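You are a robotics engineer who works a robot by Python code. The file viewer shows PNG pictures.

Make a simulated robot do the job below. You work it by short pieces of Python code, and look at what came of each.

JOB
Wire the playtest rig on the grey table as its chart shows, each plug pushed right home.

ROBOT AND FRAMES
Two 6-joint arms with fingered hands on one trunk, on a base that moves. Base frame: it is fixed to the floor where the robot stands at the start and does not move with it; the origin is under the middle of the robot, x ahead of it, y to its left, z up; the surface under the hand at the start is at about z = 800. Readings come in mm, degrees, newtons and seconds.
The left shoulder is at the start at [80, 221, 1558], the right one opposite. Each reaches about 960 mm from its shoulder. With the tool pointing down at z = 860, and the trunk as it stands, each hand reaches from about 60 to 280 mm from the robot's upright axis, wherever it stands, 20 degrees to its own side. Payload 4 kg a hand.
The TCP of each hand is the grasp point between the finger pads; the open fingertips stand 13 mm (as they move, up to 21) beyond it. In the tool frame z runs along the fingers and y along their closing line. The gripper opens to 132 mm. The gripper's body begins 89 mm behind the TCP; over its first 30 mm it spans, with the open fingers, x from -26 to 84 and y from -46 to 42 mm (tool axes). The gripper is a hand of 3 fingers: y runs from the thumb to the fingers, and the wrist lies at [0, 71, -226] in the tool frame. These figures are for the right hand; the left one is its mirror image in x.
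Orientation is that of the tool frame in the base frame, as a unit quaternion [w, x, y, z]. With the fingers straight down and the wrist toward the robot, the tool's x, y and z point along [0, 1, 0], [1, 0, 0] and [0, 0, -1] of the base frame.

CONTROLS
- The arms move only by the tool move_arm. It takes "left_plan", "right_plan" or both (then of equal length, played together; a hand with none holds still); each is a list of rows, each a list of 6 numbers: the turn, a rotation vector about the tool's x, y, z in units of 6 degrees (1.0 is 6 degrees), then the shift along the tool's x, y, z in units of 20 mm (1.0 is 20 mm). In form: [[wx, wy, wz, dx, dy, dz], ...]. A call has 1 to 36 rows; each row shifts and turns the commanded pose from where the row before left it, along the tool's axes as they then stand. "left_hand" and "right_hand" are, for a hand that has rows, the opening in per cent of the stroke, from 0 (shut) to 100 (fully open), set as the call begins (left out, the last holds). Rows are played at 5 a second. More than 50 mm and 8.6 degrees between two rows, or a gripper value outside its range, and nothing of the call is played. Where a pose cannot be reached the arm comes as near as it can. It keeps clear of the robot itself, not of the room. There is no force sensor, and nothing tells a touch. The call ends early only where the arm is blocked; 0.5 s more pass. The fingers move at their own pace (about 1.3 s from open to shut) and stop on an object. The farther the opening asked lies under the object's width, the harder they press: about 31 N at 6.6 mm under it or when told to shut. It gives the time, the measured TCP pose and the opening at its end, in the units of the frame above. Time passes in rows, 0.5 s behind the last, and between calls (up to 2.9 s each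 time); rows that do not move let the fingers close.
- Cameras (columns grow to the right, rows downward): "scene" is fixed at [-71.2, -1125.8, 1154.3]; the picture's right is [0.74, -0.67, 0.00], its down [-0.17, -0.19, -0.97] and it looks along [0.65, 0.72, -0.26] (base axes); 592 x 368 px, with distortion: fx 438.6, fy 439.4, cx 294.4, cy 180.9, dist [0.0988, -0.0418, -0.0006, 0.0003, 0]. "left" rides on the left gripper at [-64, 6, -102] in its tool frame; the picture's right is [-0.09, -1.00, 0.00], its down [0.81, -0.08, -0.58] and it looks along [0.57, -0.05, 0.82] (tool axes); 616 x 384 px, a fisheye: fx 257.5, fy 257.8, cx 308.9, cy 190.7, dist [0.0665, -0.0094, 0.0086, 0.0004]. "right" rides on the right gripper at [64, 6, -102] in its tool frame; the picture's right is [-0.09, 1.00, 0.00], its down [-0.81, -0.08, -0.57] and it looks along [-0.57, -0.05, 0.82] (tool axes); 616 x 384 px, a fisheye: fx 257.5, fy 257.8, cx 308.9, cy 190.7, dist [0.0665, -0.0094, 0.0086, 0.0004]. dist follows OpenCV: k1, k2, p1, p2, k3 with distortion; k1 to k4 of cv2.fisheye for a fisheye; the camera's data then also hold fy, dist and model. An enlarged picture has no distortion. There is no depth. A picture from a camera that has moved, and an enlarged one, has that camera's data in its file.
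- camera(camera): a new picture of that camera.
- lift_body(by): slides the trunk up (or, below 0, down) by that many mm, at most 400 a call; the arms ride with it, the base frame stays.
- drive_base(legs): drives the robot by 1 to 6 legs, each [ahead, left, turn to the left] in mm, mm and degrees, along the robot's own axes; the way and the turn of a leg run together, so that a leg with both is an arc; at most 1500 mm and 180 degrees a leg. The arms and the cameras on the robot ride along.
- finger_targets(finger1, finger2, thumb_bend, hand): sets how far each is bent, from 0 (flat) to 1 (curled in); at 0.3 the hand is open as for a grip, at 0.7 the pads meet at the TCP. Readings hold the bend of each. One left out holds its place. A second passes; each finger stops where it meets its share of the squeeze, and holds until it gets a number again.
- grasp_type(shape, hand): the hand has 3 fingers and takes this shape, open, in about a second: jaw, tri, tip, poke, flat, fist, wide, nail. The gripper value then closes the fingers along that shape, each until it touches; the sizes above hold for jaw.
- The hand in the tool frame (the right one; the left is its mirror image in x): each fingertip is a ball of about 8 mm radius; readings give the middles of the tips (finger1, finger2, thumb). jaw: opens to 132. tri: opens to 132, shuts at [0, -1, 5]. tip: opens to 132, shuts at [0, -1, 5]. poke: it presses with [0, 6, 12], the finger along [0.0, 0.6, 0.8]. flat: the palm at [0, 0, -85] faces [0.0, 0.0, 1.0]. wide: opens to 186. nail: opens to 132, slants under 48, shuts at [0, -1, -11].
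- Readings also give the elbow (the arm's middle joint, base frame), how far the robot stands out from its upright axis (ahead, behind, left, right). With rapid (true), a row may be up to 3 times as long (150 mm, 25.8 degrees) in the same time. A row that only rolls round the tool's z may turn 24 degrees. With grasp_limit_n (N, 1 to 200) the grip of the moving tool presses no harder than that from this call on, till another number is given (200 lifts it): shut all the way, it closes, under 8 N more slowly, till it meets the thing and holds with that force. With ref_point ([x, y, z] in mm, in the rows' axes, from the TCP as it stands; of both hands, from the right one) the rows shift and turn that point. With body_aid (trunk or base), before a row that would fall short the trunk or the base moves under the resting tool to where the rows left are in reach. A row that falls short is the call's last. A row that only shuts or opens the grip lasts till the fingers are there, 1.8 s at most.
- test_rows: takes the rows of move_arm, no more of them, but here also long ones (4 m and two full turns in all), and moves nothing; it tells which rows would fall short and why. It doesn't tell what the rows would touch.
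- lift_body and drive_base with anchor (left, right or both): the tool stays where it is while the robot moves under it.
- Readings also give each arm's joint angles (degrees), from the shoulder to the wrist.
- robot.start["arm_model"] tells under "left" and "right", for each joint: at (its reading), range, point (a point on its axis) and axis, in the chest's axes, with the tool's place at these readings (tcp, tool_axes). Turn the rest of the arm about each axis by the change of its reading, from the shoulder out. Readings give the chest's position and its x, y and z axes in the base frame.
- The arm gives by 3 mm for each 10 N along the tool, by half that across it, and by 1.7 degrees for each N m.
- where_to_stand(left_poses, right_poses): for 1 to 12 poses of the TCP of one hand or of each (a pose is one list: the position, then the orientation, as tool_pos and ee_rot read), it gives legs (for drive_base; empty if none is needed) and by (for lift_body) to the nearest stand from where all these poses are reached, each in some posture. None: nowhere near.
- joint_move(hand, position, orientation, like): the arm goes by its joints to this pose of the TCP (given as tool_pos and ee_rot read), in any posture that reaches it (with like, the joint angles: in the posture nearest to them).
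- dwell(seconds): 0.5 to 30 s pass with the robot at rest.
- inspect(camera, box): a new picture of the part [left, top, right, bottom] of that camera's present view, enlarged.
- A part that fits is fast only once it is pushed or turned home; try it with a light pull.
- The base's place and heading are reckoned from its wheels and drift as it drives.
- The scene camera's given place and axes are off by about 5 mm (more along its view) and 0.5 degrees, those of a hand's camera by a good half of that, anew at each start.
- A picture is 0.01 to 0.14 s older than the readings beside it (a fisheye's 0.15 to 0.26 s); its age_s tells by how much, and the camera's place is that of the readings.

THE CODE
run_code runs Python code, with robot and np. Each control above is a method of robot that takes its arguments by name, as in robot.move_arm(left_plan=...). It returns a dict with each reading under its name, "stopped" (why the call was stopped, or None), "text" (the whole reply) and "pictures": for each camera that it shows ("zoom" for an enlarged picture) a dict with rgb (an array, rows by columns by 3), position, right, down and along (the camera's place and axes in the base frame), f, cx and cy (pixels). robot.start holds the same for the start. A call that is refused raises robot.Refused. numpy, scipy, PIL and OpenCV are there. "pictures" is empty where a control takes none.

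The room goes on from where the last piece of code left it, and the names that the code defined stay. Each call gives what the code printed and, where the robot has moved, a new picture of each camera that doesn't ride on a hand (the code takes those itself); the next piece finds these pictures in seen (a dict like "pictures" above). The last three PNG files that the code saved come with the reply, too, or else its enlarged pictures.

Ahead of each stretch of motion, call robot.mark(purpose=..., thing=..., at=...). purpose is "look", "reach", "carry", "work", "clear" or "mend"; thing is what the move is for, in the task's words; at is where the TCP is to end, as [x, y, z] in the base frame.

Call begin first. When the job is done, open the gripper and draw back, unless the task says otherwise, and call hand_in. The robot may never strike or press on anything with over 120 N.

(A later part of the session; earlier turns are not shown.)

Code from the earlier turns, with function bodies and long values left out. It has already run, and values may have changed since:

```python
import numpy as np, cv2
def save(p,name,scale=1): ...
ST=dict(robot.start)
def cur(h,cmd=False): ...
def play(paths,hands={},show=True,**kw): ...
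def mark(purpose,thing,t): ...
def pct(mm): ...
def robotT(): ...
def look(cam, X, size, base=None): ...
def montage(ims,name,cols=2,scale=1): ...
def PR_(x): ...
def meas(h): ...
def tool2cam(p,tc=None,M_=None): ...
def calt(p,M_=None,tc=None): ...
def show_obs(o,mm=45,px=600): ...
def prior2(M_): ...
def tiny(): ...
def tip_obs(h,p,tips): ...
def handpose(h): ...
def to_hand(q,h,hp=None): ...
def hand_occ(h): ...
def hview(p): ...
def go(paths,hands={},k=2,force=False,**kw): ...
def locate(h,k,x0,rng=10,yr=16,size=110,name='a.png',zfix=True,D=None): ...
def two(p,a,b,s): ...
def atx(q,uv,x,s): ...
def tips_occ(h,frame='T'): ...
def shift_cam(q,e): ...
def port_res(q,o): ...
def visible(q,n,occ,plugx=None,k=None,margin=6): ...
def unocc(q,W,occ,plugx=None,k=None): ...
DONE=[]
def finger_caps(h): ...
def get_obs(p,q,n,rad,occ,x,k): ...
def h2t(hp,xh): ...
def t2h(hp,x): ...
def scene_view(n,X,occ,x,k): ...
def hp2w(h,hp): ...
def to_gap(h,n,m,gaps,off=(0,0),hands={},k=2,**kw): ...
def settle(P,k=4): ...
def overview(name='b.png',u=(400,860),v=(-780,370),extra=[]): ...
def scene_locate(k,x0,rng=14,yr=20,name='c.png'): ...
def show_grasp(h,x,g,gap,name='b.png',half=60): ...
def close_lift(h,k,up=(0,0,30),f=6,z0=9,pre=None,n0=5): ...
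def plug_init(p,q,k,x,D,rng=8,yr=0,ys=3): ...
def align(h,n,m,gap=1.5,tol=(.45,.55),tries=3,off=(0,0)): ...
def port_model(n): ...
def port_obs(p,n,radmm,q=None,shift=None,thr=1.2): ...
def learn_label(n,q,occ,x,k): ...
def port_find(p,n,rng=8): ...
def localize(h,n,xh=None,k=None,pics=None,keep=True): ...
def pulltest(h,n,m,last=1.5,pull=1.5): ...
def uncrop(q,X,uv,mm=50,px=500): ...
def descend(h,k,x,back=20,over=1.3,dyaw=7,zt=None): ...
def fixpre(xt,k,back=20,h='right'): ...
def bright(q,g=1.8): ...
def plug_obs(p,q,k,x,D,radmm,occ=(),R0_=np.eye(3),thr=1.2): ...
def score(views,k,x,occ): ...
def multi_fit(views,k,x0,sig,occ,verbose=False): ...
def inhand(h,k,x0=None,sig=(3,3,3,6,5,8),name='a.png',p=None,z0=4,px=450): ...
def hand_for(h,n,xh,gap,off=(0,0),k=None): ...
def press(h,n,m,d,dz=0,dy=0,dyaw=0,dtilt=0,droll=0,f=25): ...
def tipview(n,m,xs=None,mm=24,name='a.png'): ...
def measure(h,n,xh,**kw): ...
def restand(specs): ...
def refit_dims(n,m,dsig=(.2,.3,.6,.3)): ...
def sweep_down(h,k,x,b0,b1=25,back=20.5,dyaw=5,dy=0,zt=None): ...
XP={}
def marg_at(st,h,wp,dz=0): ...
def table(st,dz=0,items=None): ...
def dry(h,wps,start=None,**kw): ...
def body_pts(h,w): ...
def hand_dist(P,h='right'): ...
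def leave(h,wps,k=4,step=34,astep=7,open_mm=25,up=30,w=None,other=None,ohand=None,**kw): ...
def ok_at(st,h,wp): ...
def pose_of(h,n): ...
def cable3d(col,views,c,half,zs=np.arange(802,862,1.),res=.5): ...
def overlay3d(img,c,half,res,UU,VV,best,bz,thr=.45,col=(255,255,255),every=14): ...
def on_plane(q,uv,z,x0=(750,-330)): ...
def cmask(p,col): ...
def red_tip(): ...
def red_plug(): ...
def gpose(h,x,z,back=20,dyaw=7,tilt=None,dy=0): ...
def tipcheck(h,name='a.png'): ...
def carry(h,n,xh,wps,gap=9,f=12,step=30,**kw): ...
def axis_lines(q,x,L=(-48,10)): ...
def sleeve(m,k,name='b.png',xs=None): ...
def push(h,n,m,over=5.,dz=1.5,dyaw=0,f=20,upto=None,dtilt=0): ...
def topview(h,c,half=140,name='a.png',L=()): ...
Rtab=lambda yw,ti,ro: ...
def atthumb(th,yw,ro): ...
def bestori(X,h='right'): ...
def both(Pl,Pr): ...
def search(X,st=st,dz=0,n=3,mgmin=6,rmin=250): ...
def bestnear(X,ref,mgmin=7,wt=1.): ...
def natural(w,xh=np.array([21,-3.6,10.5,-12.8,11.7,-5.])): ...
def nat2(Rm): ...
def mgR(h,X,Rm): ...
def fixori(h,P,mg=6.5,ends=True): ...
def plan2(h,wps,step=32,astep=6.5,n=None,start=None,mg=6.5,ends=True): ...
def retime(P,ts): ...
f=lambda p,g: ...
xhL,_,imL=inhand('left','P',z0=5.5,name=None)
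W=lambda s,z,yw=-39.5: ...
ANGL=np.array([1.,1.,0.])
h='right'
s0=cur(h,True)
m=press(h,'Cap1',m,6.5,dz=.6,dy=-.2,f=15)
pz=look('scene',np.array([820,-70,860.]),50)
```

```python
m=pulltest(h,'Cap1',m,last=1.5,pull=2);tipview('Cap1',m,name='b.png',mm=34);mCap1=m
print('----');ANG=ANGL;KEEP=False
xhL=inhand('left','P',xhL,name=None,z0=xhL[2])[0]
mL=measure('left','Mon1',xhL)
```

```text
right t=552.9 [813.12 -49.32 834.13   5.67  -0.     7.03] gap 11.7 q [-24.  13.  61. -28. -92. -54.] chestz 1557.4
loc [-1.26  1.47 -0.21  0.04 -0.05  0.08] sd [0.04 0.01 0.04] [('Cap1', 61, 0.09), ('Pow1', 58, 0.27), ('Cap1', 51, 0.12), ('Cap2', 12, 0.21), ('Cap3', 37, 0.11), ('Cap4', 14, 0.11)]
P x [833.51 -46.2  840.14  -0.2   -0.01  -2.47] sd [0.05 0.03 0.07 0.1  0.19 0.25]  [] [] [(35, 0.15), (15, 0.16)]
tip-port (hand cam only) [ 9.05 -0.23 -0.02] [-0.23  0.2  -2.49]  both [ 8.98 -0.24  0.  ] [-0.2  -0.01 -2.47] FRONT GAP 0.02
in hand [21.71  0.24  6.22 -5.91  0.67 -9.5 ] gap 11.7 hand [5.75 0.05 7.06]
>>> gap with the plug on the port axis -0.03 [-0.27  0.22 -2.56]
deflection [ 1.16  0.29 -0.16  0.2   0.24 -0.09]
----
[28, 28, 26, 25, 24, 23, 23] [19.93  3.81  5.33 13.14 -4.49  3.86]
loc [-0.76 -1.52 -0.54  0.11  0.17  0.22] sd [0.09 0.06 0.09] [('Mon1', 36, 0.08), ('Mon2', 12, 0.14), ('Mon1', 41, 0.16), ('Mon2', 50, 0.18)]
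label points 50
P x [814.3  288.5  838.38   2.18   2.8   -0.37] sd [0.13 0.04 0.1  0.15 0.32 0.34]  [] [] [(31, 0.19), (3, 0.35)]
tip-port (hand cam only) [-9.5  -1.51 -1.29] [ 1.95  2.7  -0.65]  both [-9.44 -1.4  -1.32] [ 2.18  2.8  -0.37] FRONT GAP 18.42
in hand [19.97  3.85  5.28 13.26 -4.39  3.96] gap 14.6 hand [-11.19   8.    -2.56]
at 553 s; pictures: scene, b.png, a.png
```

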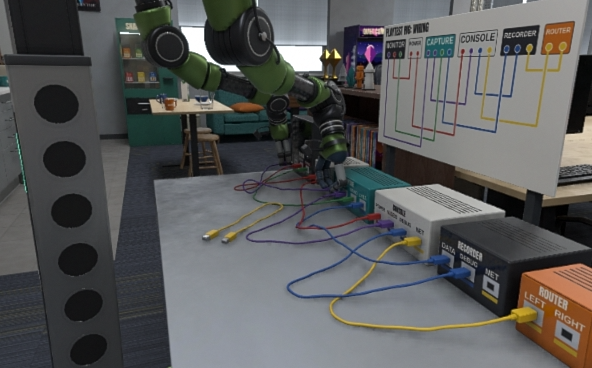

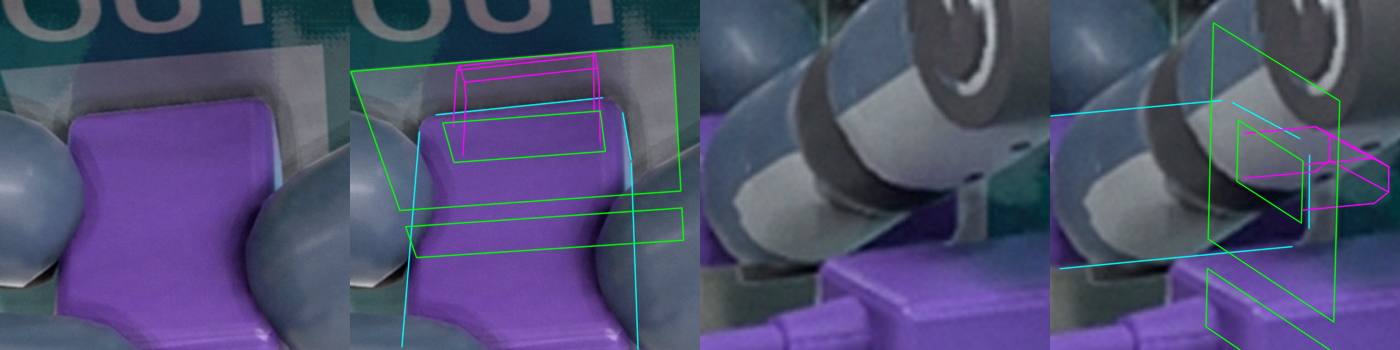

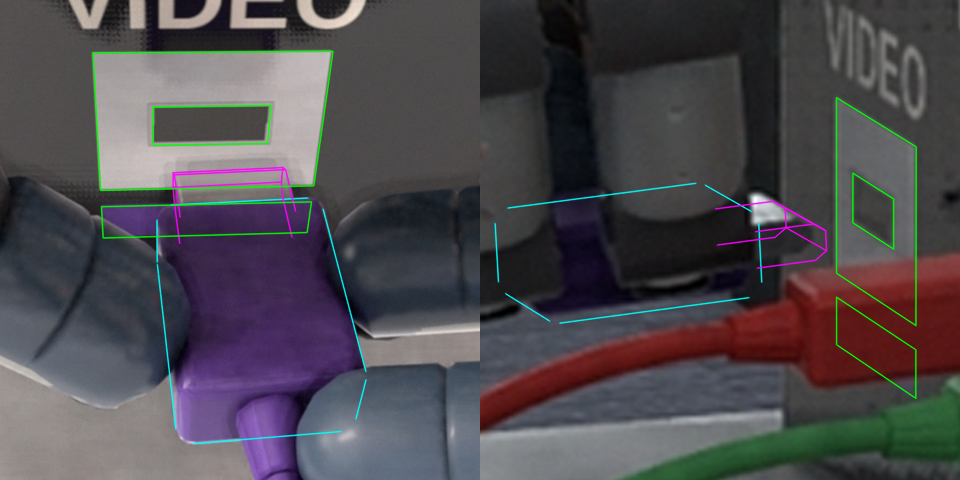

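```python
DONE.append('Cap1');h='left';ANG=np.array([1.5,2.,.3])
mL['xh']=np.array([19.5,3.85,5.85,13.2,-4.4,3.96]);print(hand_for(h,'Mon1',mL['xh'],1.5).round(1))
m,ok=align(h,'Mon1',mL,tries=1);print(ok,m['rel']);tipview('Mon1',m,name='b.png',mm=34)
```

```text
[803.1 289.7 831.8 -11.6   7.1  -2.1]
left t=554.2 [803.54 290.14 830.56 -11.74   7.49  -2.01] gap 14.6 q [ -3.   9.  65. -39. -57. -93.] chestz 1557.4
loc [-2.18 -1.11 -0.03  0.    0.15  0.19] sd [0.09 0.04 0.07] [('Mon1', 86, 0.11), ('Mon1', 70, 0.12), ('Mon2', 37, 0.18)]
P x [820.81 289.15 838.25   1.55   2.05   0.11] sd [0.12 0.04 0.09 0.14 0.29 0.32]  [] [] [(34, 0.17), (3, 0.31)]
tip-port (hand cam only) [-2.92 -0.88 -1.57] [1.53 2.04 0.07]  both [-2.93 -0.87 -1.56] [1.55 2.05 0.11] FRONT GAP 11.92
in hand [19.88  3.77  5.34 13.05 -4.64  3.75] gap 14.6 hand [-11.55   7.34  -2.04]
False [-2.93 -0.87 -1.56]
at 554 s; pictures: scene, a.png, b.png
```

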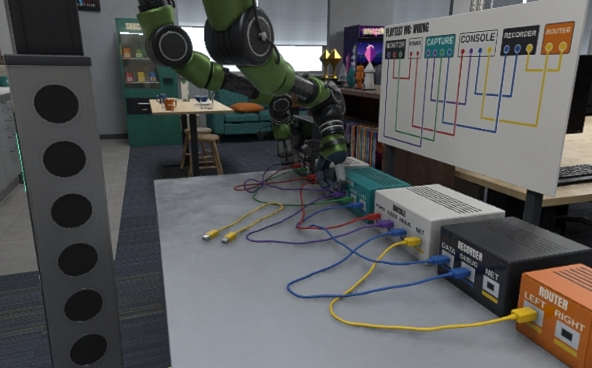

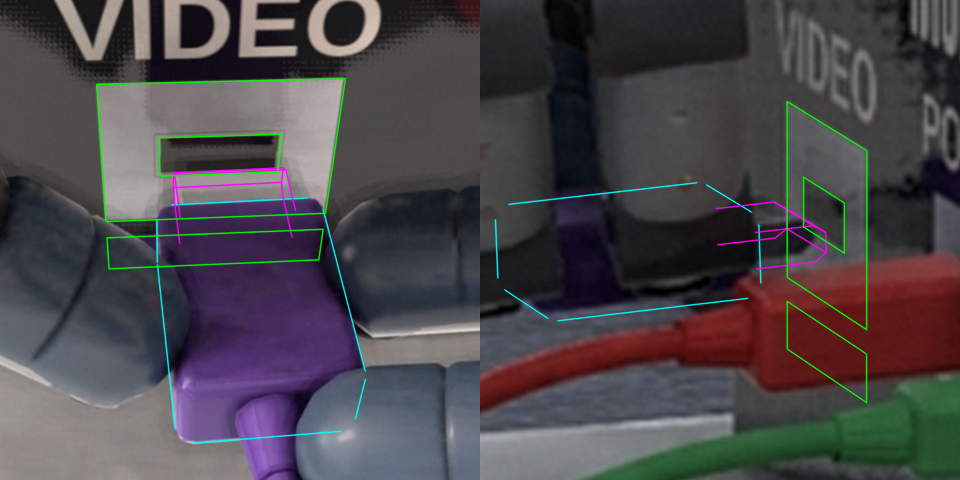

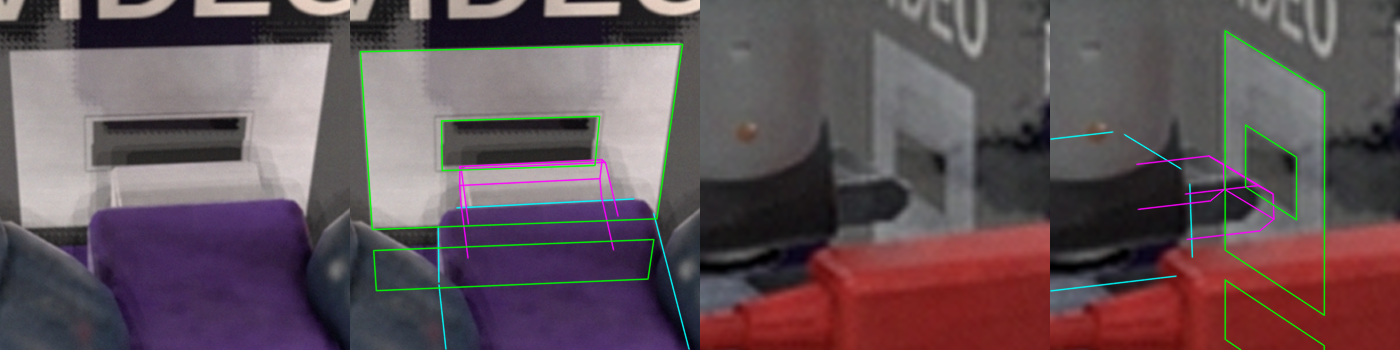

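```python
s0=cur(h,True);dd=np.array([3.0,.9,.65,0,0,0])
play({h:settle(np.array([s0,s0+dd*[.4,1,1,0,0,0],s0+dd]),3)})
m=measure(h,'Mon1',m['xh']);tipview('Mon1',m,name='b.png',mm=34)
```

```text
left t=555.3 [805.75 290.13 831.75 -11.78   7.48  -2.05] gap 14.6 q [ -3.   9.  65. -39. -57. -93.] chestz 1557.4
loc [-1.16  0.11  0.86  0.01  0.12  0.14] sd [0.11 0.03 0.08] [('Mon1', 68, 0.1), ('Mon1', 61, 0.13), ('Mon2', 23, 0.18)]
P x [824.05 290.39 840.33   1.6    2.04   0.31] sd [0.11 0.03 0.09 0.12 0.29 0.3 ]  [] [] [(36, 0.16), (3, 0.3)]
tip-port (hand cam only) [0.35 0.35 0.51] [1.59 2.09 0.29]  both [0.32 0.36 0.52] [1.6  2.04 0.31] FRONT GAP 8.67
in hand [19.88  3.81  5.34 13.18 -4.67  4.01] gap 14.6 hand [-11.63   7.37  -2.07]
at 555 s; pictures: scene, a.png, b.png
```

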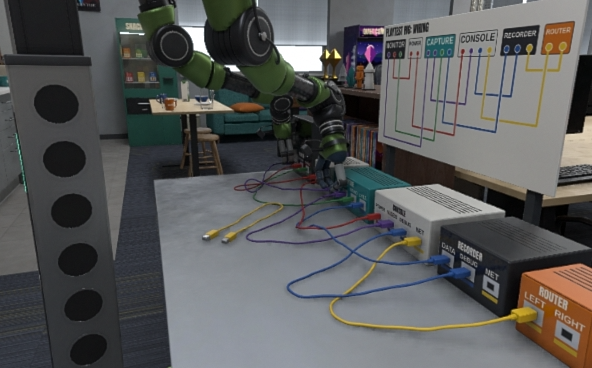

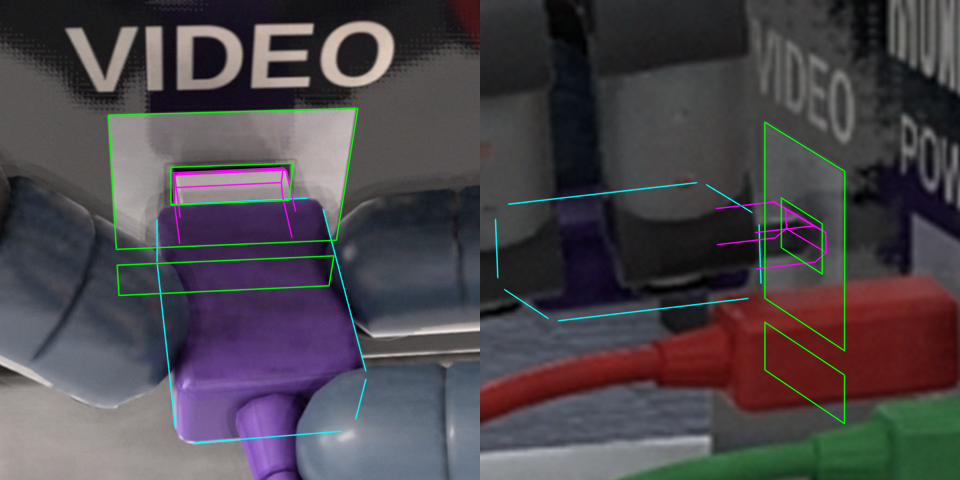

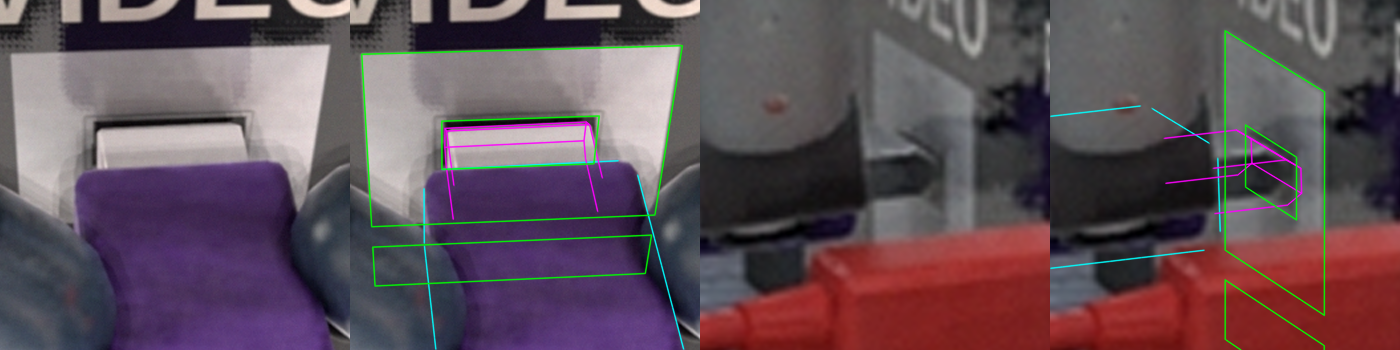

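```python
m['rel']=np.array([-.7,.36,1.15])
m=push(h,'Mon1',m,dz=.4,f=9,upto=6);tipview('Mon1',m,name='b.png',mm=34)
```

```text
left t=557.0 [810.62 289.85 830.45 -11.78   7.41  -2.1 ] gap 13.8 q [ -3.  10.  63. -39. -57. -93.] chestz 1557.8
loc [-2.43  0.35  0.19  0.04  0.17  0.07] sd [0.1  0.03 0.07] [('Mon1', 72, 0.1), ('Mon1', 68, 0.16), ('Mon2', 18, 0.17)]
P x [827.24 289.93 838.67   1.04   3.1    1.07] sd [0.22 0.03 0.16 0.25 0.5  0.34]  [] [] [(33, 0.1), (2, 0.11)]
tip-port (hand cam only) [ 3.46 -0.2  -0.96] [0.99 3.   1.  ]  both [ 3.5  -0.19 -0.97] [1.04 3.1  1.07] FRONT GAP 5.49
in hand [19.58  3.31  5.71 12.63 -3.49  4.69] gap 13.8 hand [-11.71   7.23  -2.09]
deflection [-3.1   0.32 -1.1  -0.07 -0.14 -0.02]
at 557 s; pictures: scene, a.png, b.png
```

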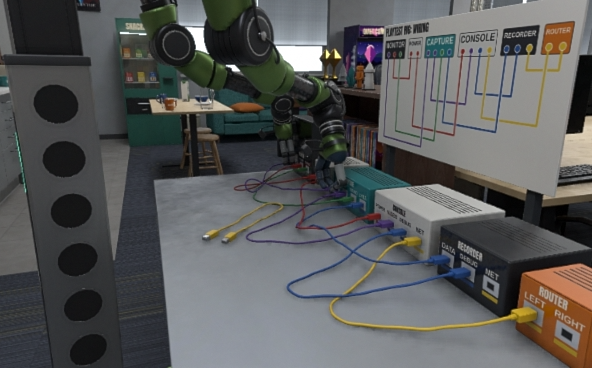

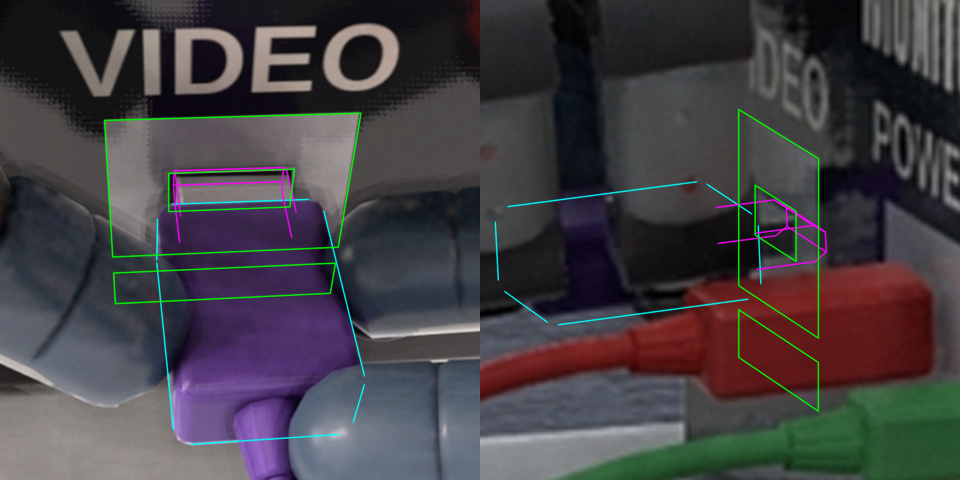

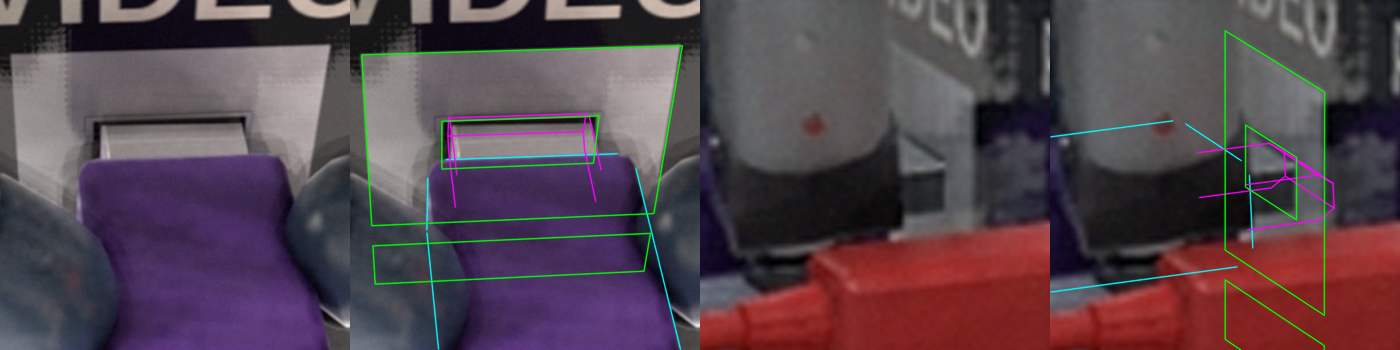

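```python
s0=cur(h,True);play({h:np.array([s0,s0+[1,.2,1.2,.8,0,0]])},{h:0},grasp_limit_n=13,show=False)
m=press(h,'Mon1',m,8.,dz=.8,dy=0,dyaw=1.2,f=15);tipview('Mon1',m,name='b.png',mm=34)
pz=look('scene',np.array([815,290,900.]),80);save(bright(pz,1.5),'c.png',2);print(ST['left_fingertips'])
```

```text
left t=559.3 [816.12 290.98 830.51  -9.79   7.08  -2.09] gap 12.8 q [ -3.  12.  61. -40. -58. -91.] chestz 1559.1
loc [-1.86 -0.4   0.95 -0.01  0.15  0.09] sd [0.12 0.03 0.09] [('Mon1', 64, 0.08), ('Mon1', 59, 0.16), ('Mon2', 7, 0.37)]
P x [833.   290.26 839.11   2.54   1.82   2.09] sd [0.1  0.03 0.08 0.13 0.28 0.31]  [] [] [(36, 0.11), (2, 0.08)]
tip-port (hand cam only) [ 9.29  0.35 -0.75] [2.54 1.86 2.12]  both [ 9.27  0.35 -0.74] [2.54 1.82 2.09] FRONT GAP -0.28
in hand [19.34  2.56  5.42 12.18 -4.51  5.64] gap 12.8 hand [-9.69  6.94 -2.13]
>>> gap with the plug on the port axis 1.04 [ 1.1  -0.62  0.73]
deflection [-6.05  0.49 -2.29 -0.06 -0.43 -0.06]
[[-12.0, 11.4, -11.1], [11.2, 14.9, -10.1], [0.1, -15.2, -13.5]]
at 559 s; pictures: scene, a.png, b.png, c.png
```

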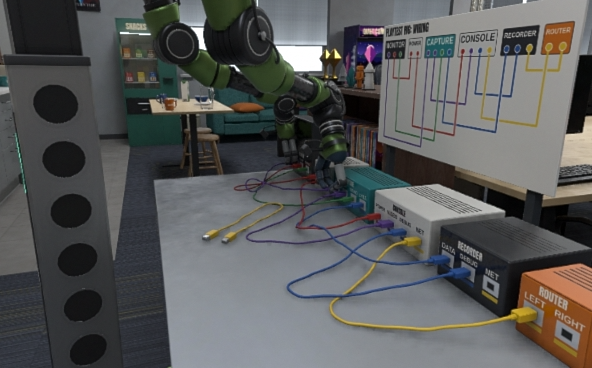

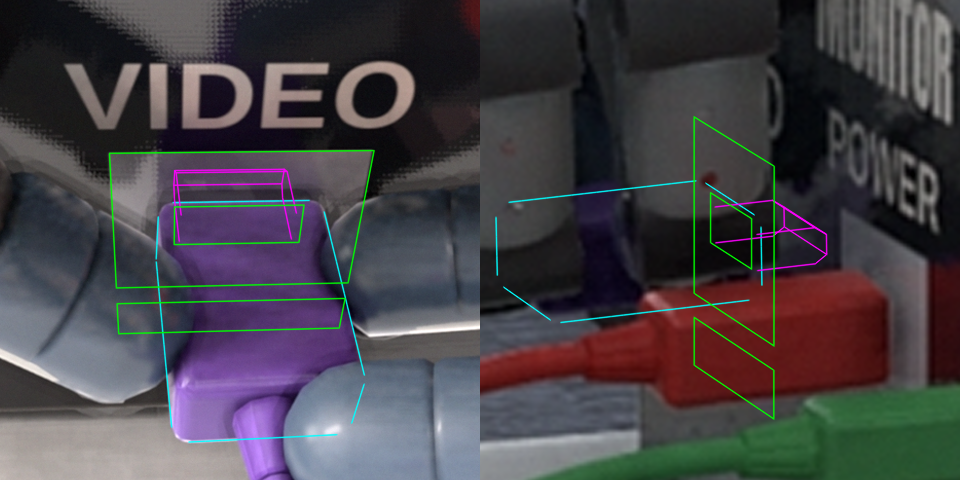

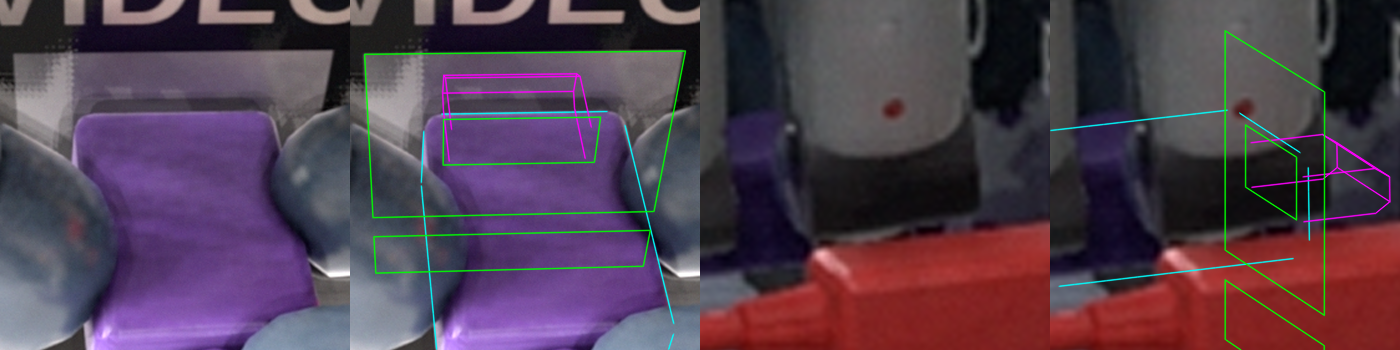

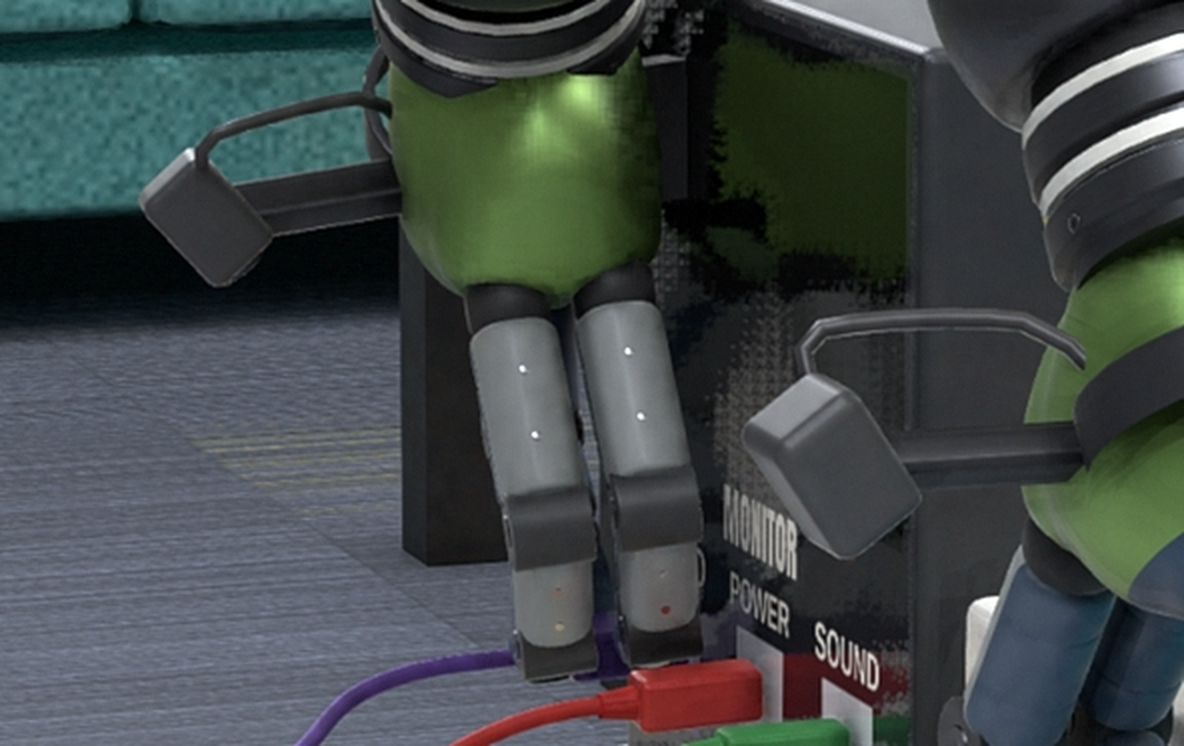

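```python
m=press(h,'Mon1',m,2.,dz=.2,dy=.6,dyaw=-.6,f=16);tipview('Mon1',m,name='b.png',mm=34)
```

```text
left t=560.4 [816.01 293.32 830.31 -10.28   7.01  -2.33] gap 12.8 q [ -3.  12.  61. -39. -58. -91.] chestz 1559.2
loc [-1.56 -2.35  1.17  0.04  0.05  0.05] sd [0.12 0.03 0.09] [('Mon1', 59, 0.08), ('Mon1', 60, 0.13), ('Mon2', 7, 0.24)]
P x [833.15 290.39 839.22   1.47   1.53   2.17] sd [0.1  0.04 0.08 0.13 0.27 0.32]  [] [] [(36, 0.11), (3, 0.22)]
tip-port (hand cam only) [ 9.45  0.33 -0.68] [1.51 1.6  2.26]  both [ 9.42  0.32 -0.67] [1.47 1.53 2.17] FRONT GAP -0.43
in hand [19.33  2.44  5.54 11.67 -4.82  5.83] gap 12.8 hand [-10.23   6.95  -2.3 ]
>>> gap with the plug on the port axis 0.73 [ 0.28 -0.54  1.08]
deflection [-7.85  0.29 -2.49  0.   -0.42 -0.23]
at 560 s; pictures: scene, a.png, b.png
```

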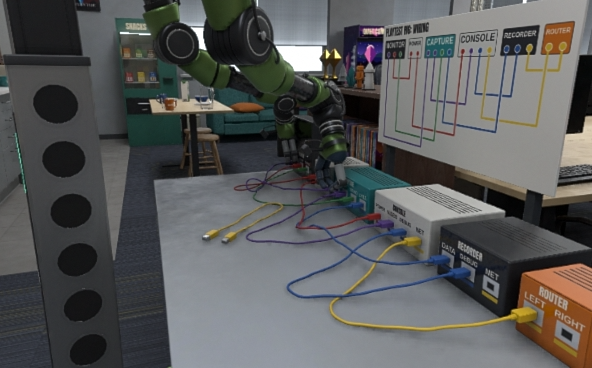

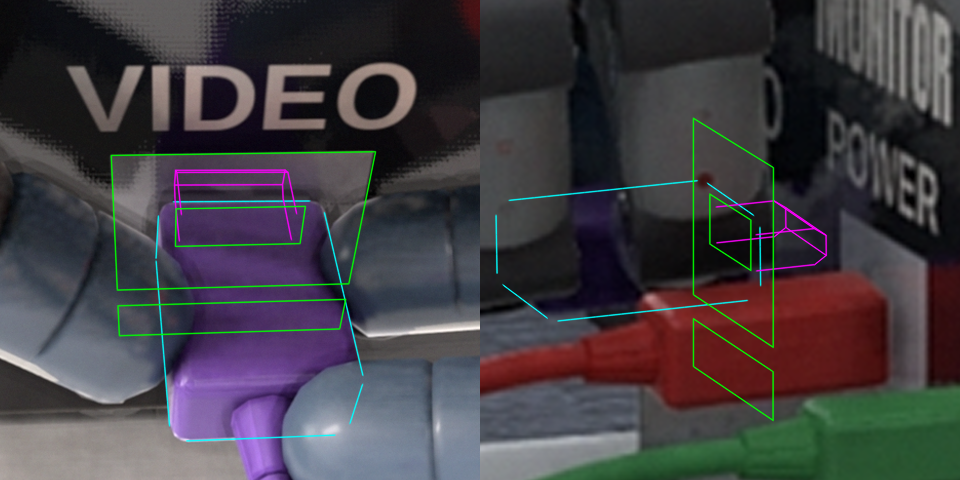

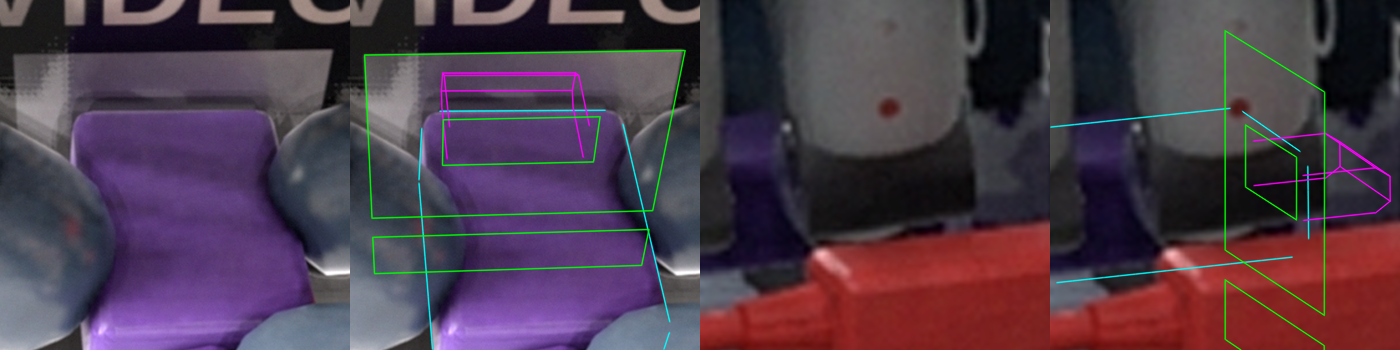

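```python
m=press(h,'Mon1',m,.6,dz=.5,dy=.6,dyaw=-.7,dtilt=0,f=17)
m=pulltest(h,'Mon1',m,last=0,pull=2);tipview('Mon1',m,name='b.png',mm=34)
```

```text
left t=561.5 [815.58 293.41 832.47 -10.97   6.59  -2.  ] gap 12.8 q [ -3.  12.  60. -40. -58. -92.] chestz 1559.1
loc [-1.   -1.76 -0.28 -0.02  0.08 -0.04] sd [0.12 0.03 0.1 ] [('Mon1', 63, 0.07), ('Mon1', 61, 0.16)]
P x [833.13 290.51 839.58  -0.07  -0.31   1.94] sd [0.1  0.04 0.08 0.14 0.24 0.29]  [] [] [(33, 0.25), (8, 0.61)]
tip-port (hand cam only) [ 9.67  0.2  -0.7 ] [0.12 0.31 2.4 ]  both [ 9.4  0.2 -0.6] [-0.07 -0.31  1.94] FRONT GAP -0.40
in hand [19.16  2.16  5.32 11.   -6.32  5.18] gap 12.8 hand [-11.     6.52  -2.03]
>>> gap with the plug on the port axis 0.28 [-0.8  -1.48  1.43]
deflection [-8.32  0.37 -2.28 -0.07 -0.85  0.04]
left t=563.0 [815.52 292.21 831.02 -11.12   7.09  -2.12] gap 12.7 q [ -3.  11.  62. -39. -58. -92.] chestz 1558.2
loc [-1.35 -0.6   1.51  0.03  0.08  0.06] sd [0.12 0.03 0.09] [('Mon1', 61, 0.08), ('Mon1', 60, 0.16), ('Mon2', 8, 0.29)]
P x [833.47 290.51 839.32  -0.08  -0.56   2.12] sd [0.11 0.03 0.09 0.13 0.29 0.35]  [] [] [(33, 0.2), (2, 0.18)]
tip-port (hand cam only) [ 9.72  0.2  -0.91] [-0.1  -0.68  1.99]  both [ 9.75  0.2  -0.9 ] [-0.08 -0.56  2.12] FRONT GAP -0.75
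in hand [19.85  2.38  4.48 11.07 -7.03  5.52] gap 12.7 hand [-11.06   7.    -2.1 ]
>>> gap with the plug on the port axis 0.28 [-1.06 -2.33  1.12]
deflection [ 1.6  -0.05  0.35 -0.13 -0.36 -0.03]
at 563 s; pictures: scene, a.png, b.png
```

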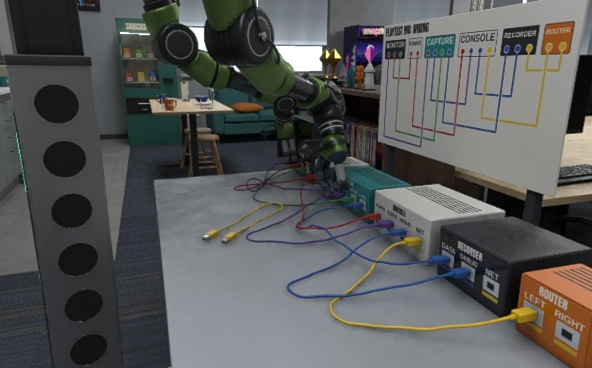

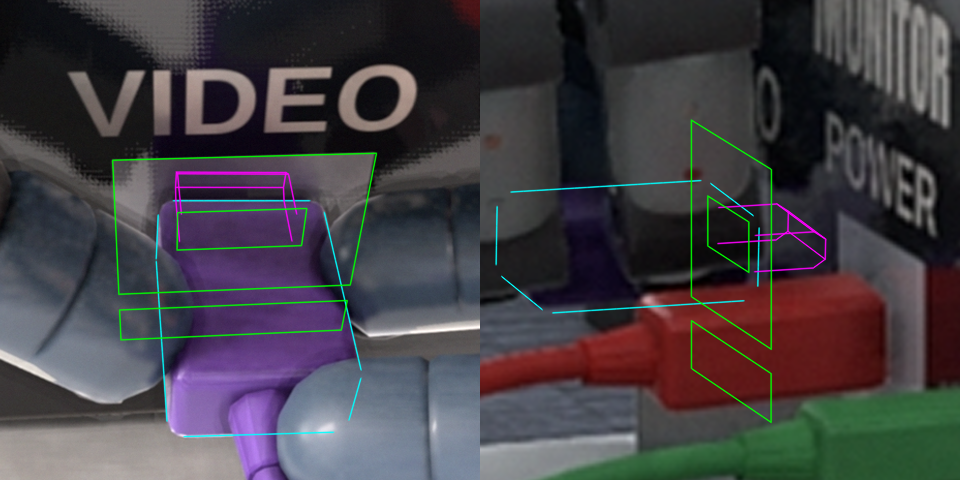

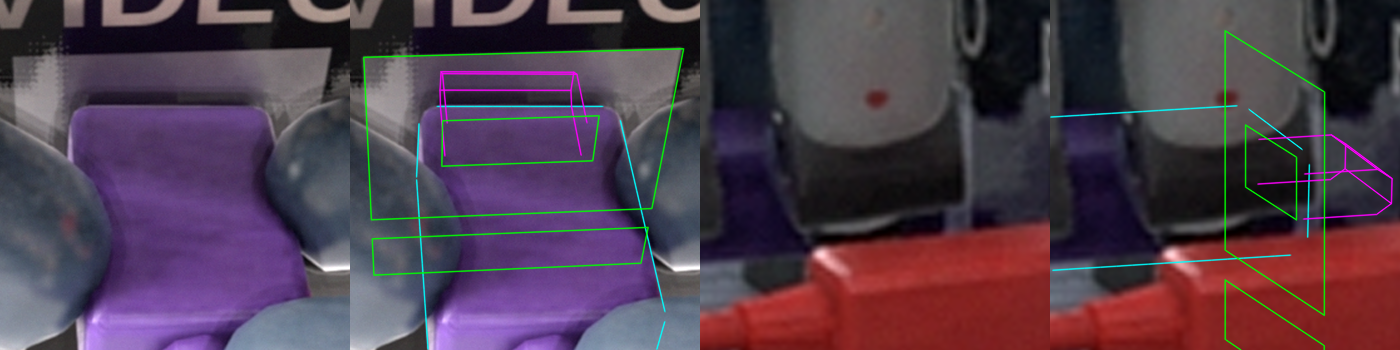

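```python
DONE.append('Mon1')
xa=scene_locate('Y',[512,-208,-128],name='a.png');xb=scene_locate('Y',[478,-182,-130],name='b.png');XP['Y2a']=xa;XP['Y2b']=xb
ps=overview('c.png',u=(390,860),v=(-780,100))
GTILT=0;GROLL=2.3;st=robotT()
for nm,x in(('a',xa),('b',xb)):
    g=gpose('right',x,798,19,3.5);print(nm,g.round(0),[np.round(a) for a in marg_at(st,'right',g)],[np.round(a) for a in marg_at(st,'right',g+[0,0,28,0,0,0])][1])
for yw in (95,115,130):
    print('yaw',yw)
    for u in (640,600,560,520,480):
        print(u,[ '%3d/%4d'%(lambda r:(r[1],r[0][5]))(marg_at(st,'right',np.array([u,v,810,yw,0,2.3]))) for v in (-200,-250,-300,-350,-400,-450)])
```

```text
Y x [ 513.19 -216.48  806.37 -129.81    0.28    1.59] sd [0.6  0.99 0.29 1.26 0.94 0.63]  [] [] [(55, 0.17)]
Y x [ 478.36 -189.19  806.43 -134.03    0.06    1.18] sd [0.59 0.96 0.29 1.48 0.92 0.54]  [] [] [(55, 0.1)]
a [ 525. -202.  798. -126.    0.    2.] [array([ -4., -31.,  94.,  30., -88.,  46.]), np.float64(27.0), np.float64(291.0), np.float64(543.0)] 23.0
b [ 492. -176.  798. -131.    0.    2.] [array([-22., -34.,  96.,  38., -75.,  62.]), np.float64(32.0), np.float64(248.0), np.float64(538.0)] 29.0
yaw 95
640 [' 35/-136', '  1/-170', ' 25/ 146', ' 36/ 120', ' 40/ 108', ' 37/ 101']
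600 [' 31/-120', ' 11/-160', ' 28/ 134', ' 32/ 107', ' 36/  97', ' 28/  92']
560 [' 28/-100', ' 23/-136', ' 24/ 111', ' 28/  89', ' 22/  84', ' 17/  83']
520 [' 26/ -76', ' 20/ -77', ' 10/  69', '  6/  69', '  5/  71', '  4/  73']
480 ['  3/ -55', '-29/ -28', '-47/  28', '-21/  50', '-12/  59', ' -8/  64']
yaw 115
640 ['  0/ 172', ' 33/ 135', ' 35/ 110', ' 38/  97', ' 43/  89', ' 36/  84']
600 ['  0/-171', ' 28/ 133', ' 30/ 100', ' 34/  87', ' 34/  80', ' 27/  77']
560 [' 26/-138', ' 23/ 129', ' 26/  85', ' 29/  74', ' 21/  70', ' 17/  68']
520 [' 24/ -96', ' 19/ 125', ' 13/  59', '  8/  58', '  6/  59', '  5/  60']
480 ['  0/ -65', '-58/ -20', '-28/  28', '-13/  41', ' -8/  47', ' -5/  51']
yaw 130
640 [' 35/ 136', ' 35/ 111', ' 36/  94', ' 40/  84', ' 40/  77', ' 35/  73']
600 [' 29/ 142', ' 30/ 106', ' 32/  86', ' 36/  75', ' 34/  70', ' 27/  66']
560 ['  9/ 162', ' 25/  98', ' 28/  73', ' 30/  64', ' 22/  60', ' 18/  58']
520 [' 22/-129', ' 20/  76', ' 19/  53', ' 12/  50', '  9/  50', '  8/  50']
480 ['  0/ -75', '-55/  -7', '-15/  26', ' -7/  34', ' -4/  38', ' -2/  41']
at 563 s; pictures: a.png, b.png, c.png
```

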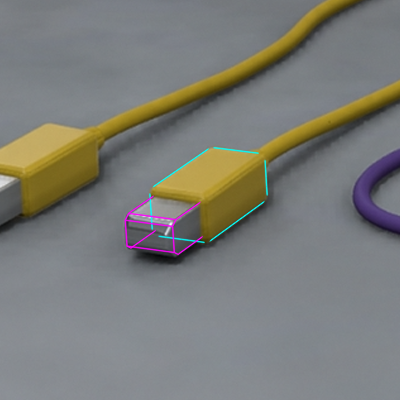

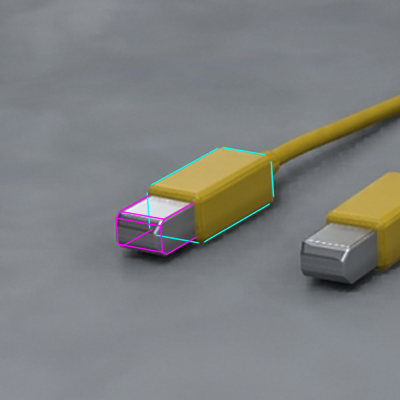

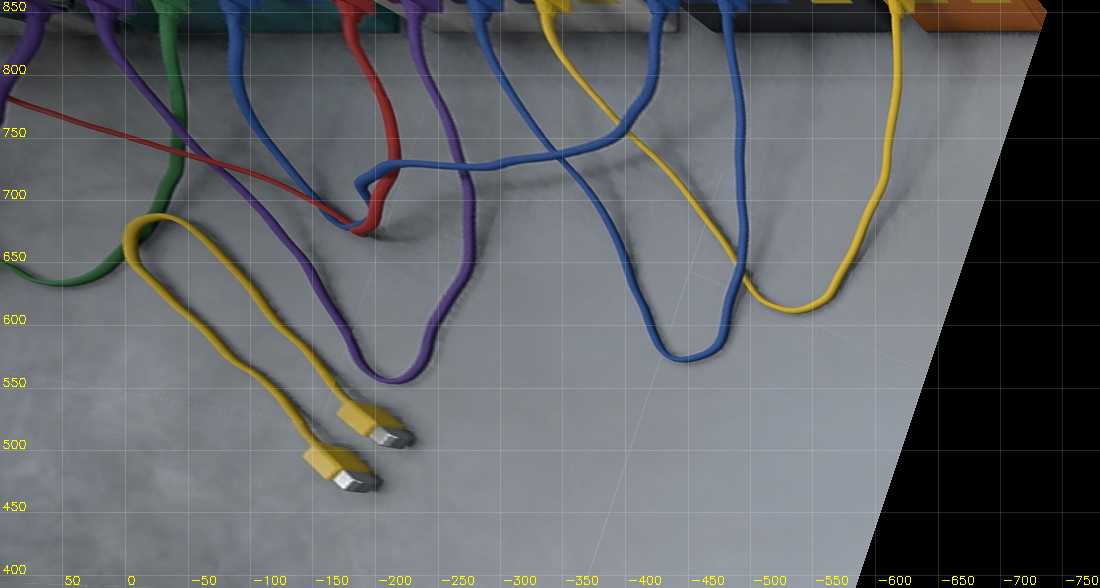

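```python
GTILT=0;GROLL=3.2
def rel0(h):
    s0=cur(h,True);return np.array([s0,s0,s0+[0,0,.5,0,0,0],s0+[-1,0,2.5,0,0,0],s0+[-3,0,9,0,0,0]])
A_=rel0('right');B_=rel0('left');gR=gpose('right',xa,826,19,3.5)
sR=A_[0];sL=B_[0]
PRr=plan2('right',[sR+[-8,0,24,0,0,-1],sR+[-24,-3,45,-3,0,-2],[715,-95,890,-30,0,3],[610,-160,878,-82,0,3],gR],start=A_[-1],step=34,astep=7.5)
PLl=plan2('left',[sL+[-8,0,24,0,0,0],sL+[-24,2,45,2,0,0],[730,305,895,8,5,-2],[665,320,905,25,3,0]],start=B_[-1],step=26)
tx=both(np.vstack([B_,PLl[1:]]),np.vstack([A_,PRr[1:]]));print(tx)
if 'short' not in tx:
    mark('clear','purple plug',PLl[-1])
    play({'right':A_,'left':B_},{'right':pct(25.3),'left':pct(25.3)},show=False)
    mark('reach','yellow plug',gR)
    go({'left':PLl,'right':PRr},k=4)
    x,im=locate('right','Y',xa,6,8);print(x)
    show_grasp('right',x,gpose('right',x,798,19,3.5),25.3)
    pz=look('scene',np.array([825,250,840.]),50);save(bright(pz,1.5),'c.png',2)
```

```text
right 20 rows; margins [20, 16, 10, 7, 7, 7, 7, 7, 8, 8, 7, 7, 7, 7, 7, 8, 10, 14, 19, 23, 25]
left 9 rows; margins [51, 54, 50, 45, 40, 36, 31, 27, 24, 23]
every row is in reach
left 
left t=570.2 [663.79 317.45 902.75  24.86   2.97  -0.02] gap 26.3 q [  2.  -6.  93. -40. -92. -80.] chestz 1558.2
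right t=570.2 [ 529.32 -202.6   827.4  -125.74    0.33    2.97] gap 25.7 q [ -4. -34. 101.  29. -91.  48.] chestz 1558.2
Y x [ 513.55 -215.57  806.96 -130.27   -0.56    0.04] sd [0.06 0.07 0.15 0.08 0.6  0.3 ]  [] [] [(64, 0.11)]
[ 513.55 -215.57  806.96 -130.27   -0.56    0.04]
at 570 s; pictures: scene, a.png, b.png, c.png
```

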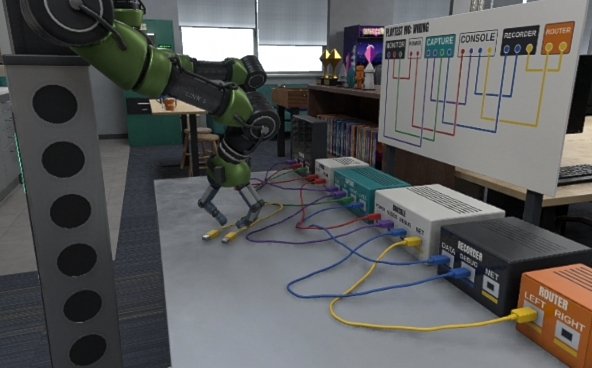

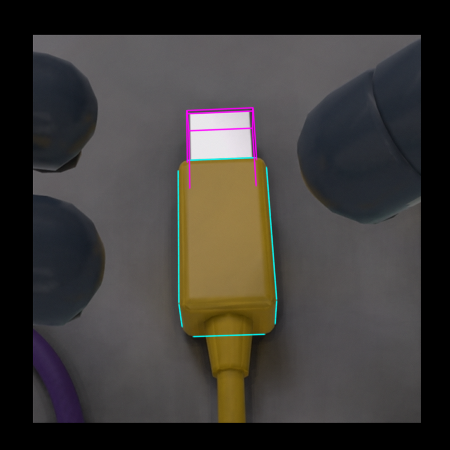

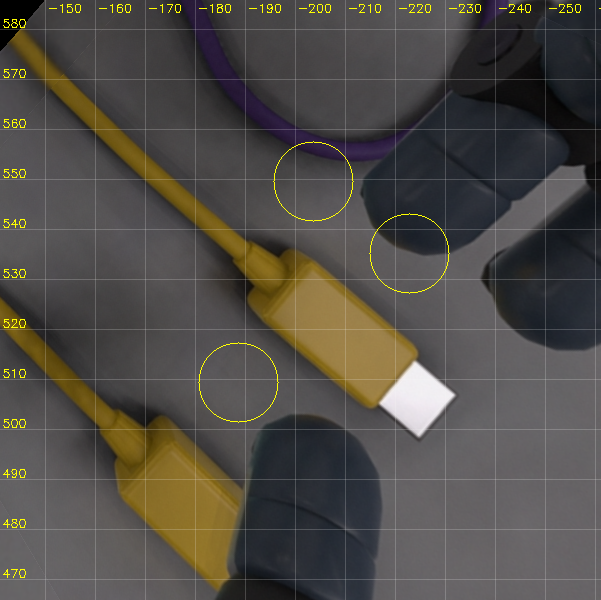

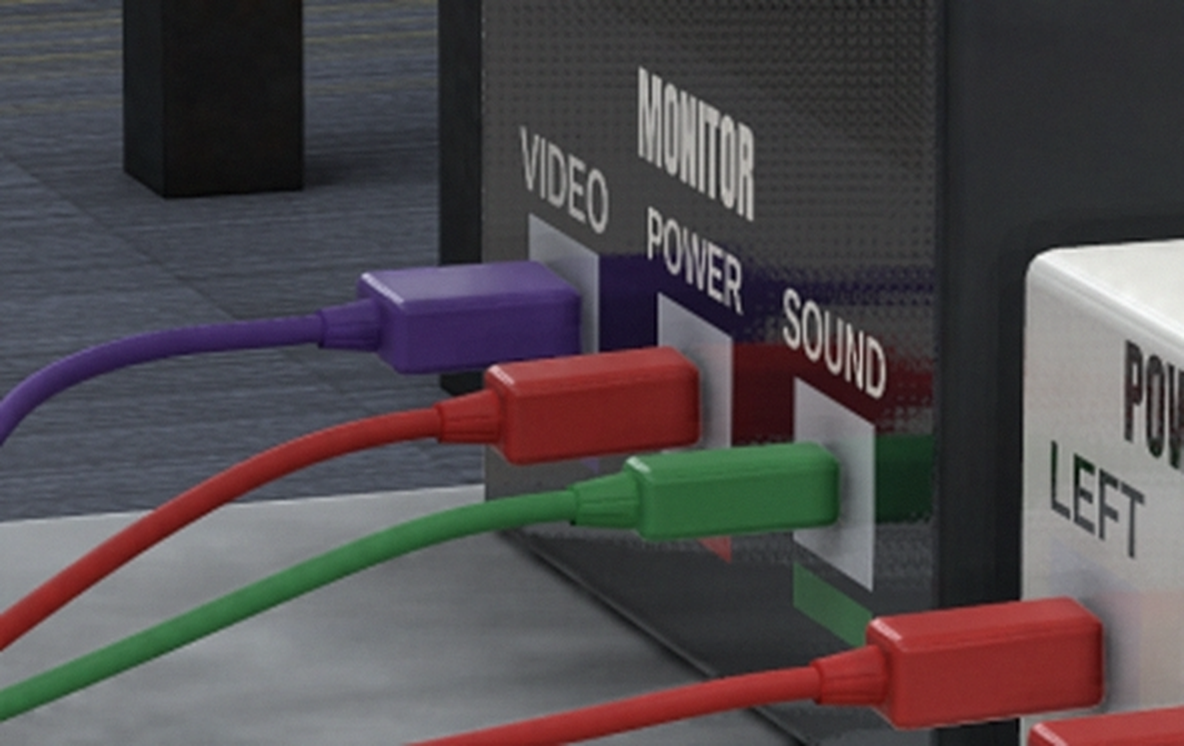

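```python
h='right';xa=x
g=gpose(h,xa,xa[2]-5.85-2.65-1.2,19,3.5,dy=-.8)
P=np.vstack([plan2(h,[g+[0,0,14,0,0,0],g+[0,0,3,0,0,0]],step=12),g]);go({h:P},{h:pct(22)},k=3)
xt,p,im=inhand(h,'Y',z0=8.5,name=None);print(xt,xt[2]-5.85,ST['right_fingertips'])
pw=look(h,cur(h)[:3],220);montage([im,cv2.resize(bright(pw,1.5)['rgb'][::-1,::-1].copy(),(450,450))],'c.png')
```

```text
right 4 rows; margins [23, 24, 27, 28, 28]
right t=572.1 [ 525.93 -200.73  798.23 -127.03   -0.54    3.17] gap 22.5 q [ -5. -32.  94.  30. -86.  47.] chestz 1558.2
[68] [19.95  0.6   8.43 -3.5  -0.17 -3.33]
[19.95  0.6   8.43 -3.5  -0.17 -3.33] 2.582807952213159 [[11.8, 19.0, -11.4], [-12.0, 19.1, -10.8], [0.4, -19.4, -12.9]]
at 572 s; pictures: scene, c.png
```

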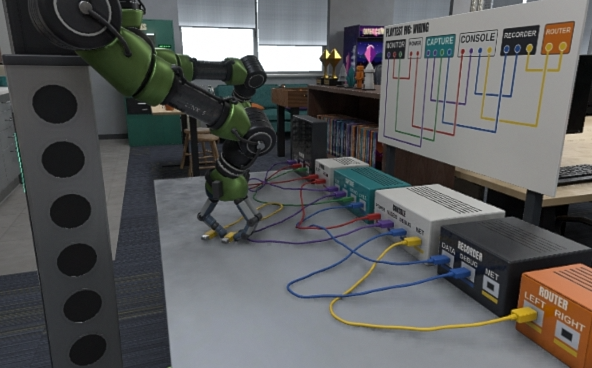

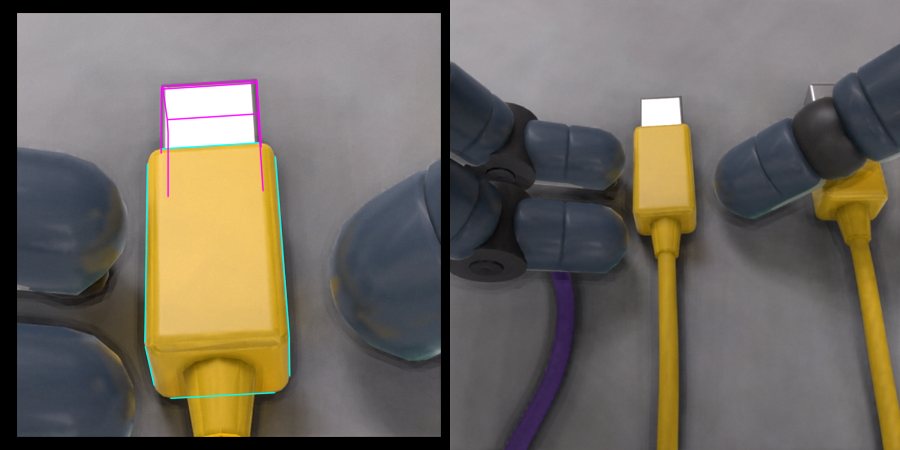

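```python
xh=close_lift('right','Y',up=(-4,-12,32),f=6,z0=8.5,pre=(.9,.8,-.2));print(xh)
```

```text
right t=575.9 [ 520.24 -215.85  827.31 -126.95   -0.37    3.35] gap 12.6 q [  2. -36. 102.  27. -92.  43.] chestz 1558.7
[[12.2, 14.8, -10.3], [-11.8, 13.2, -11.0], [-0.2, -14.8, -13.5]]
[41] [19.2  -1.47  9.24 -3.98  1.52 -3.1 ]
[19.2  -1.47  9.24 -3.98  1.52 -3.1 ]
at 576 s; pictures: scene, a.png
```

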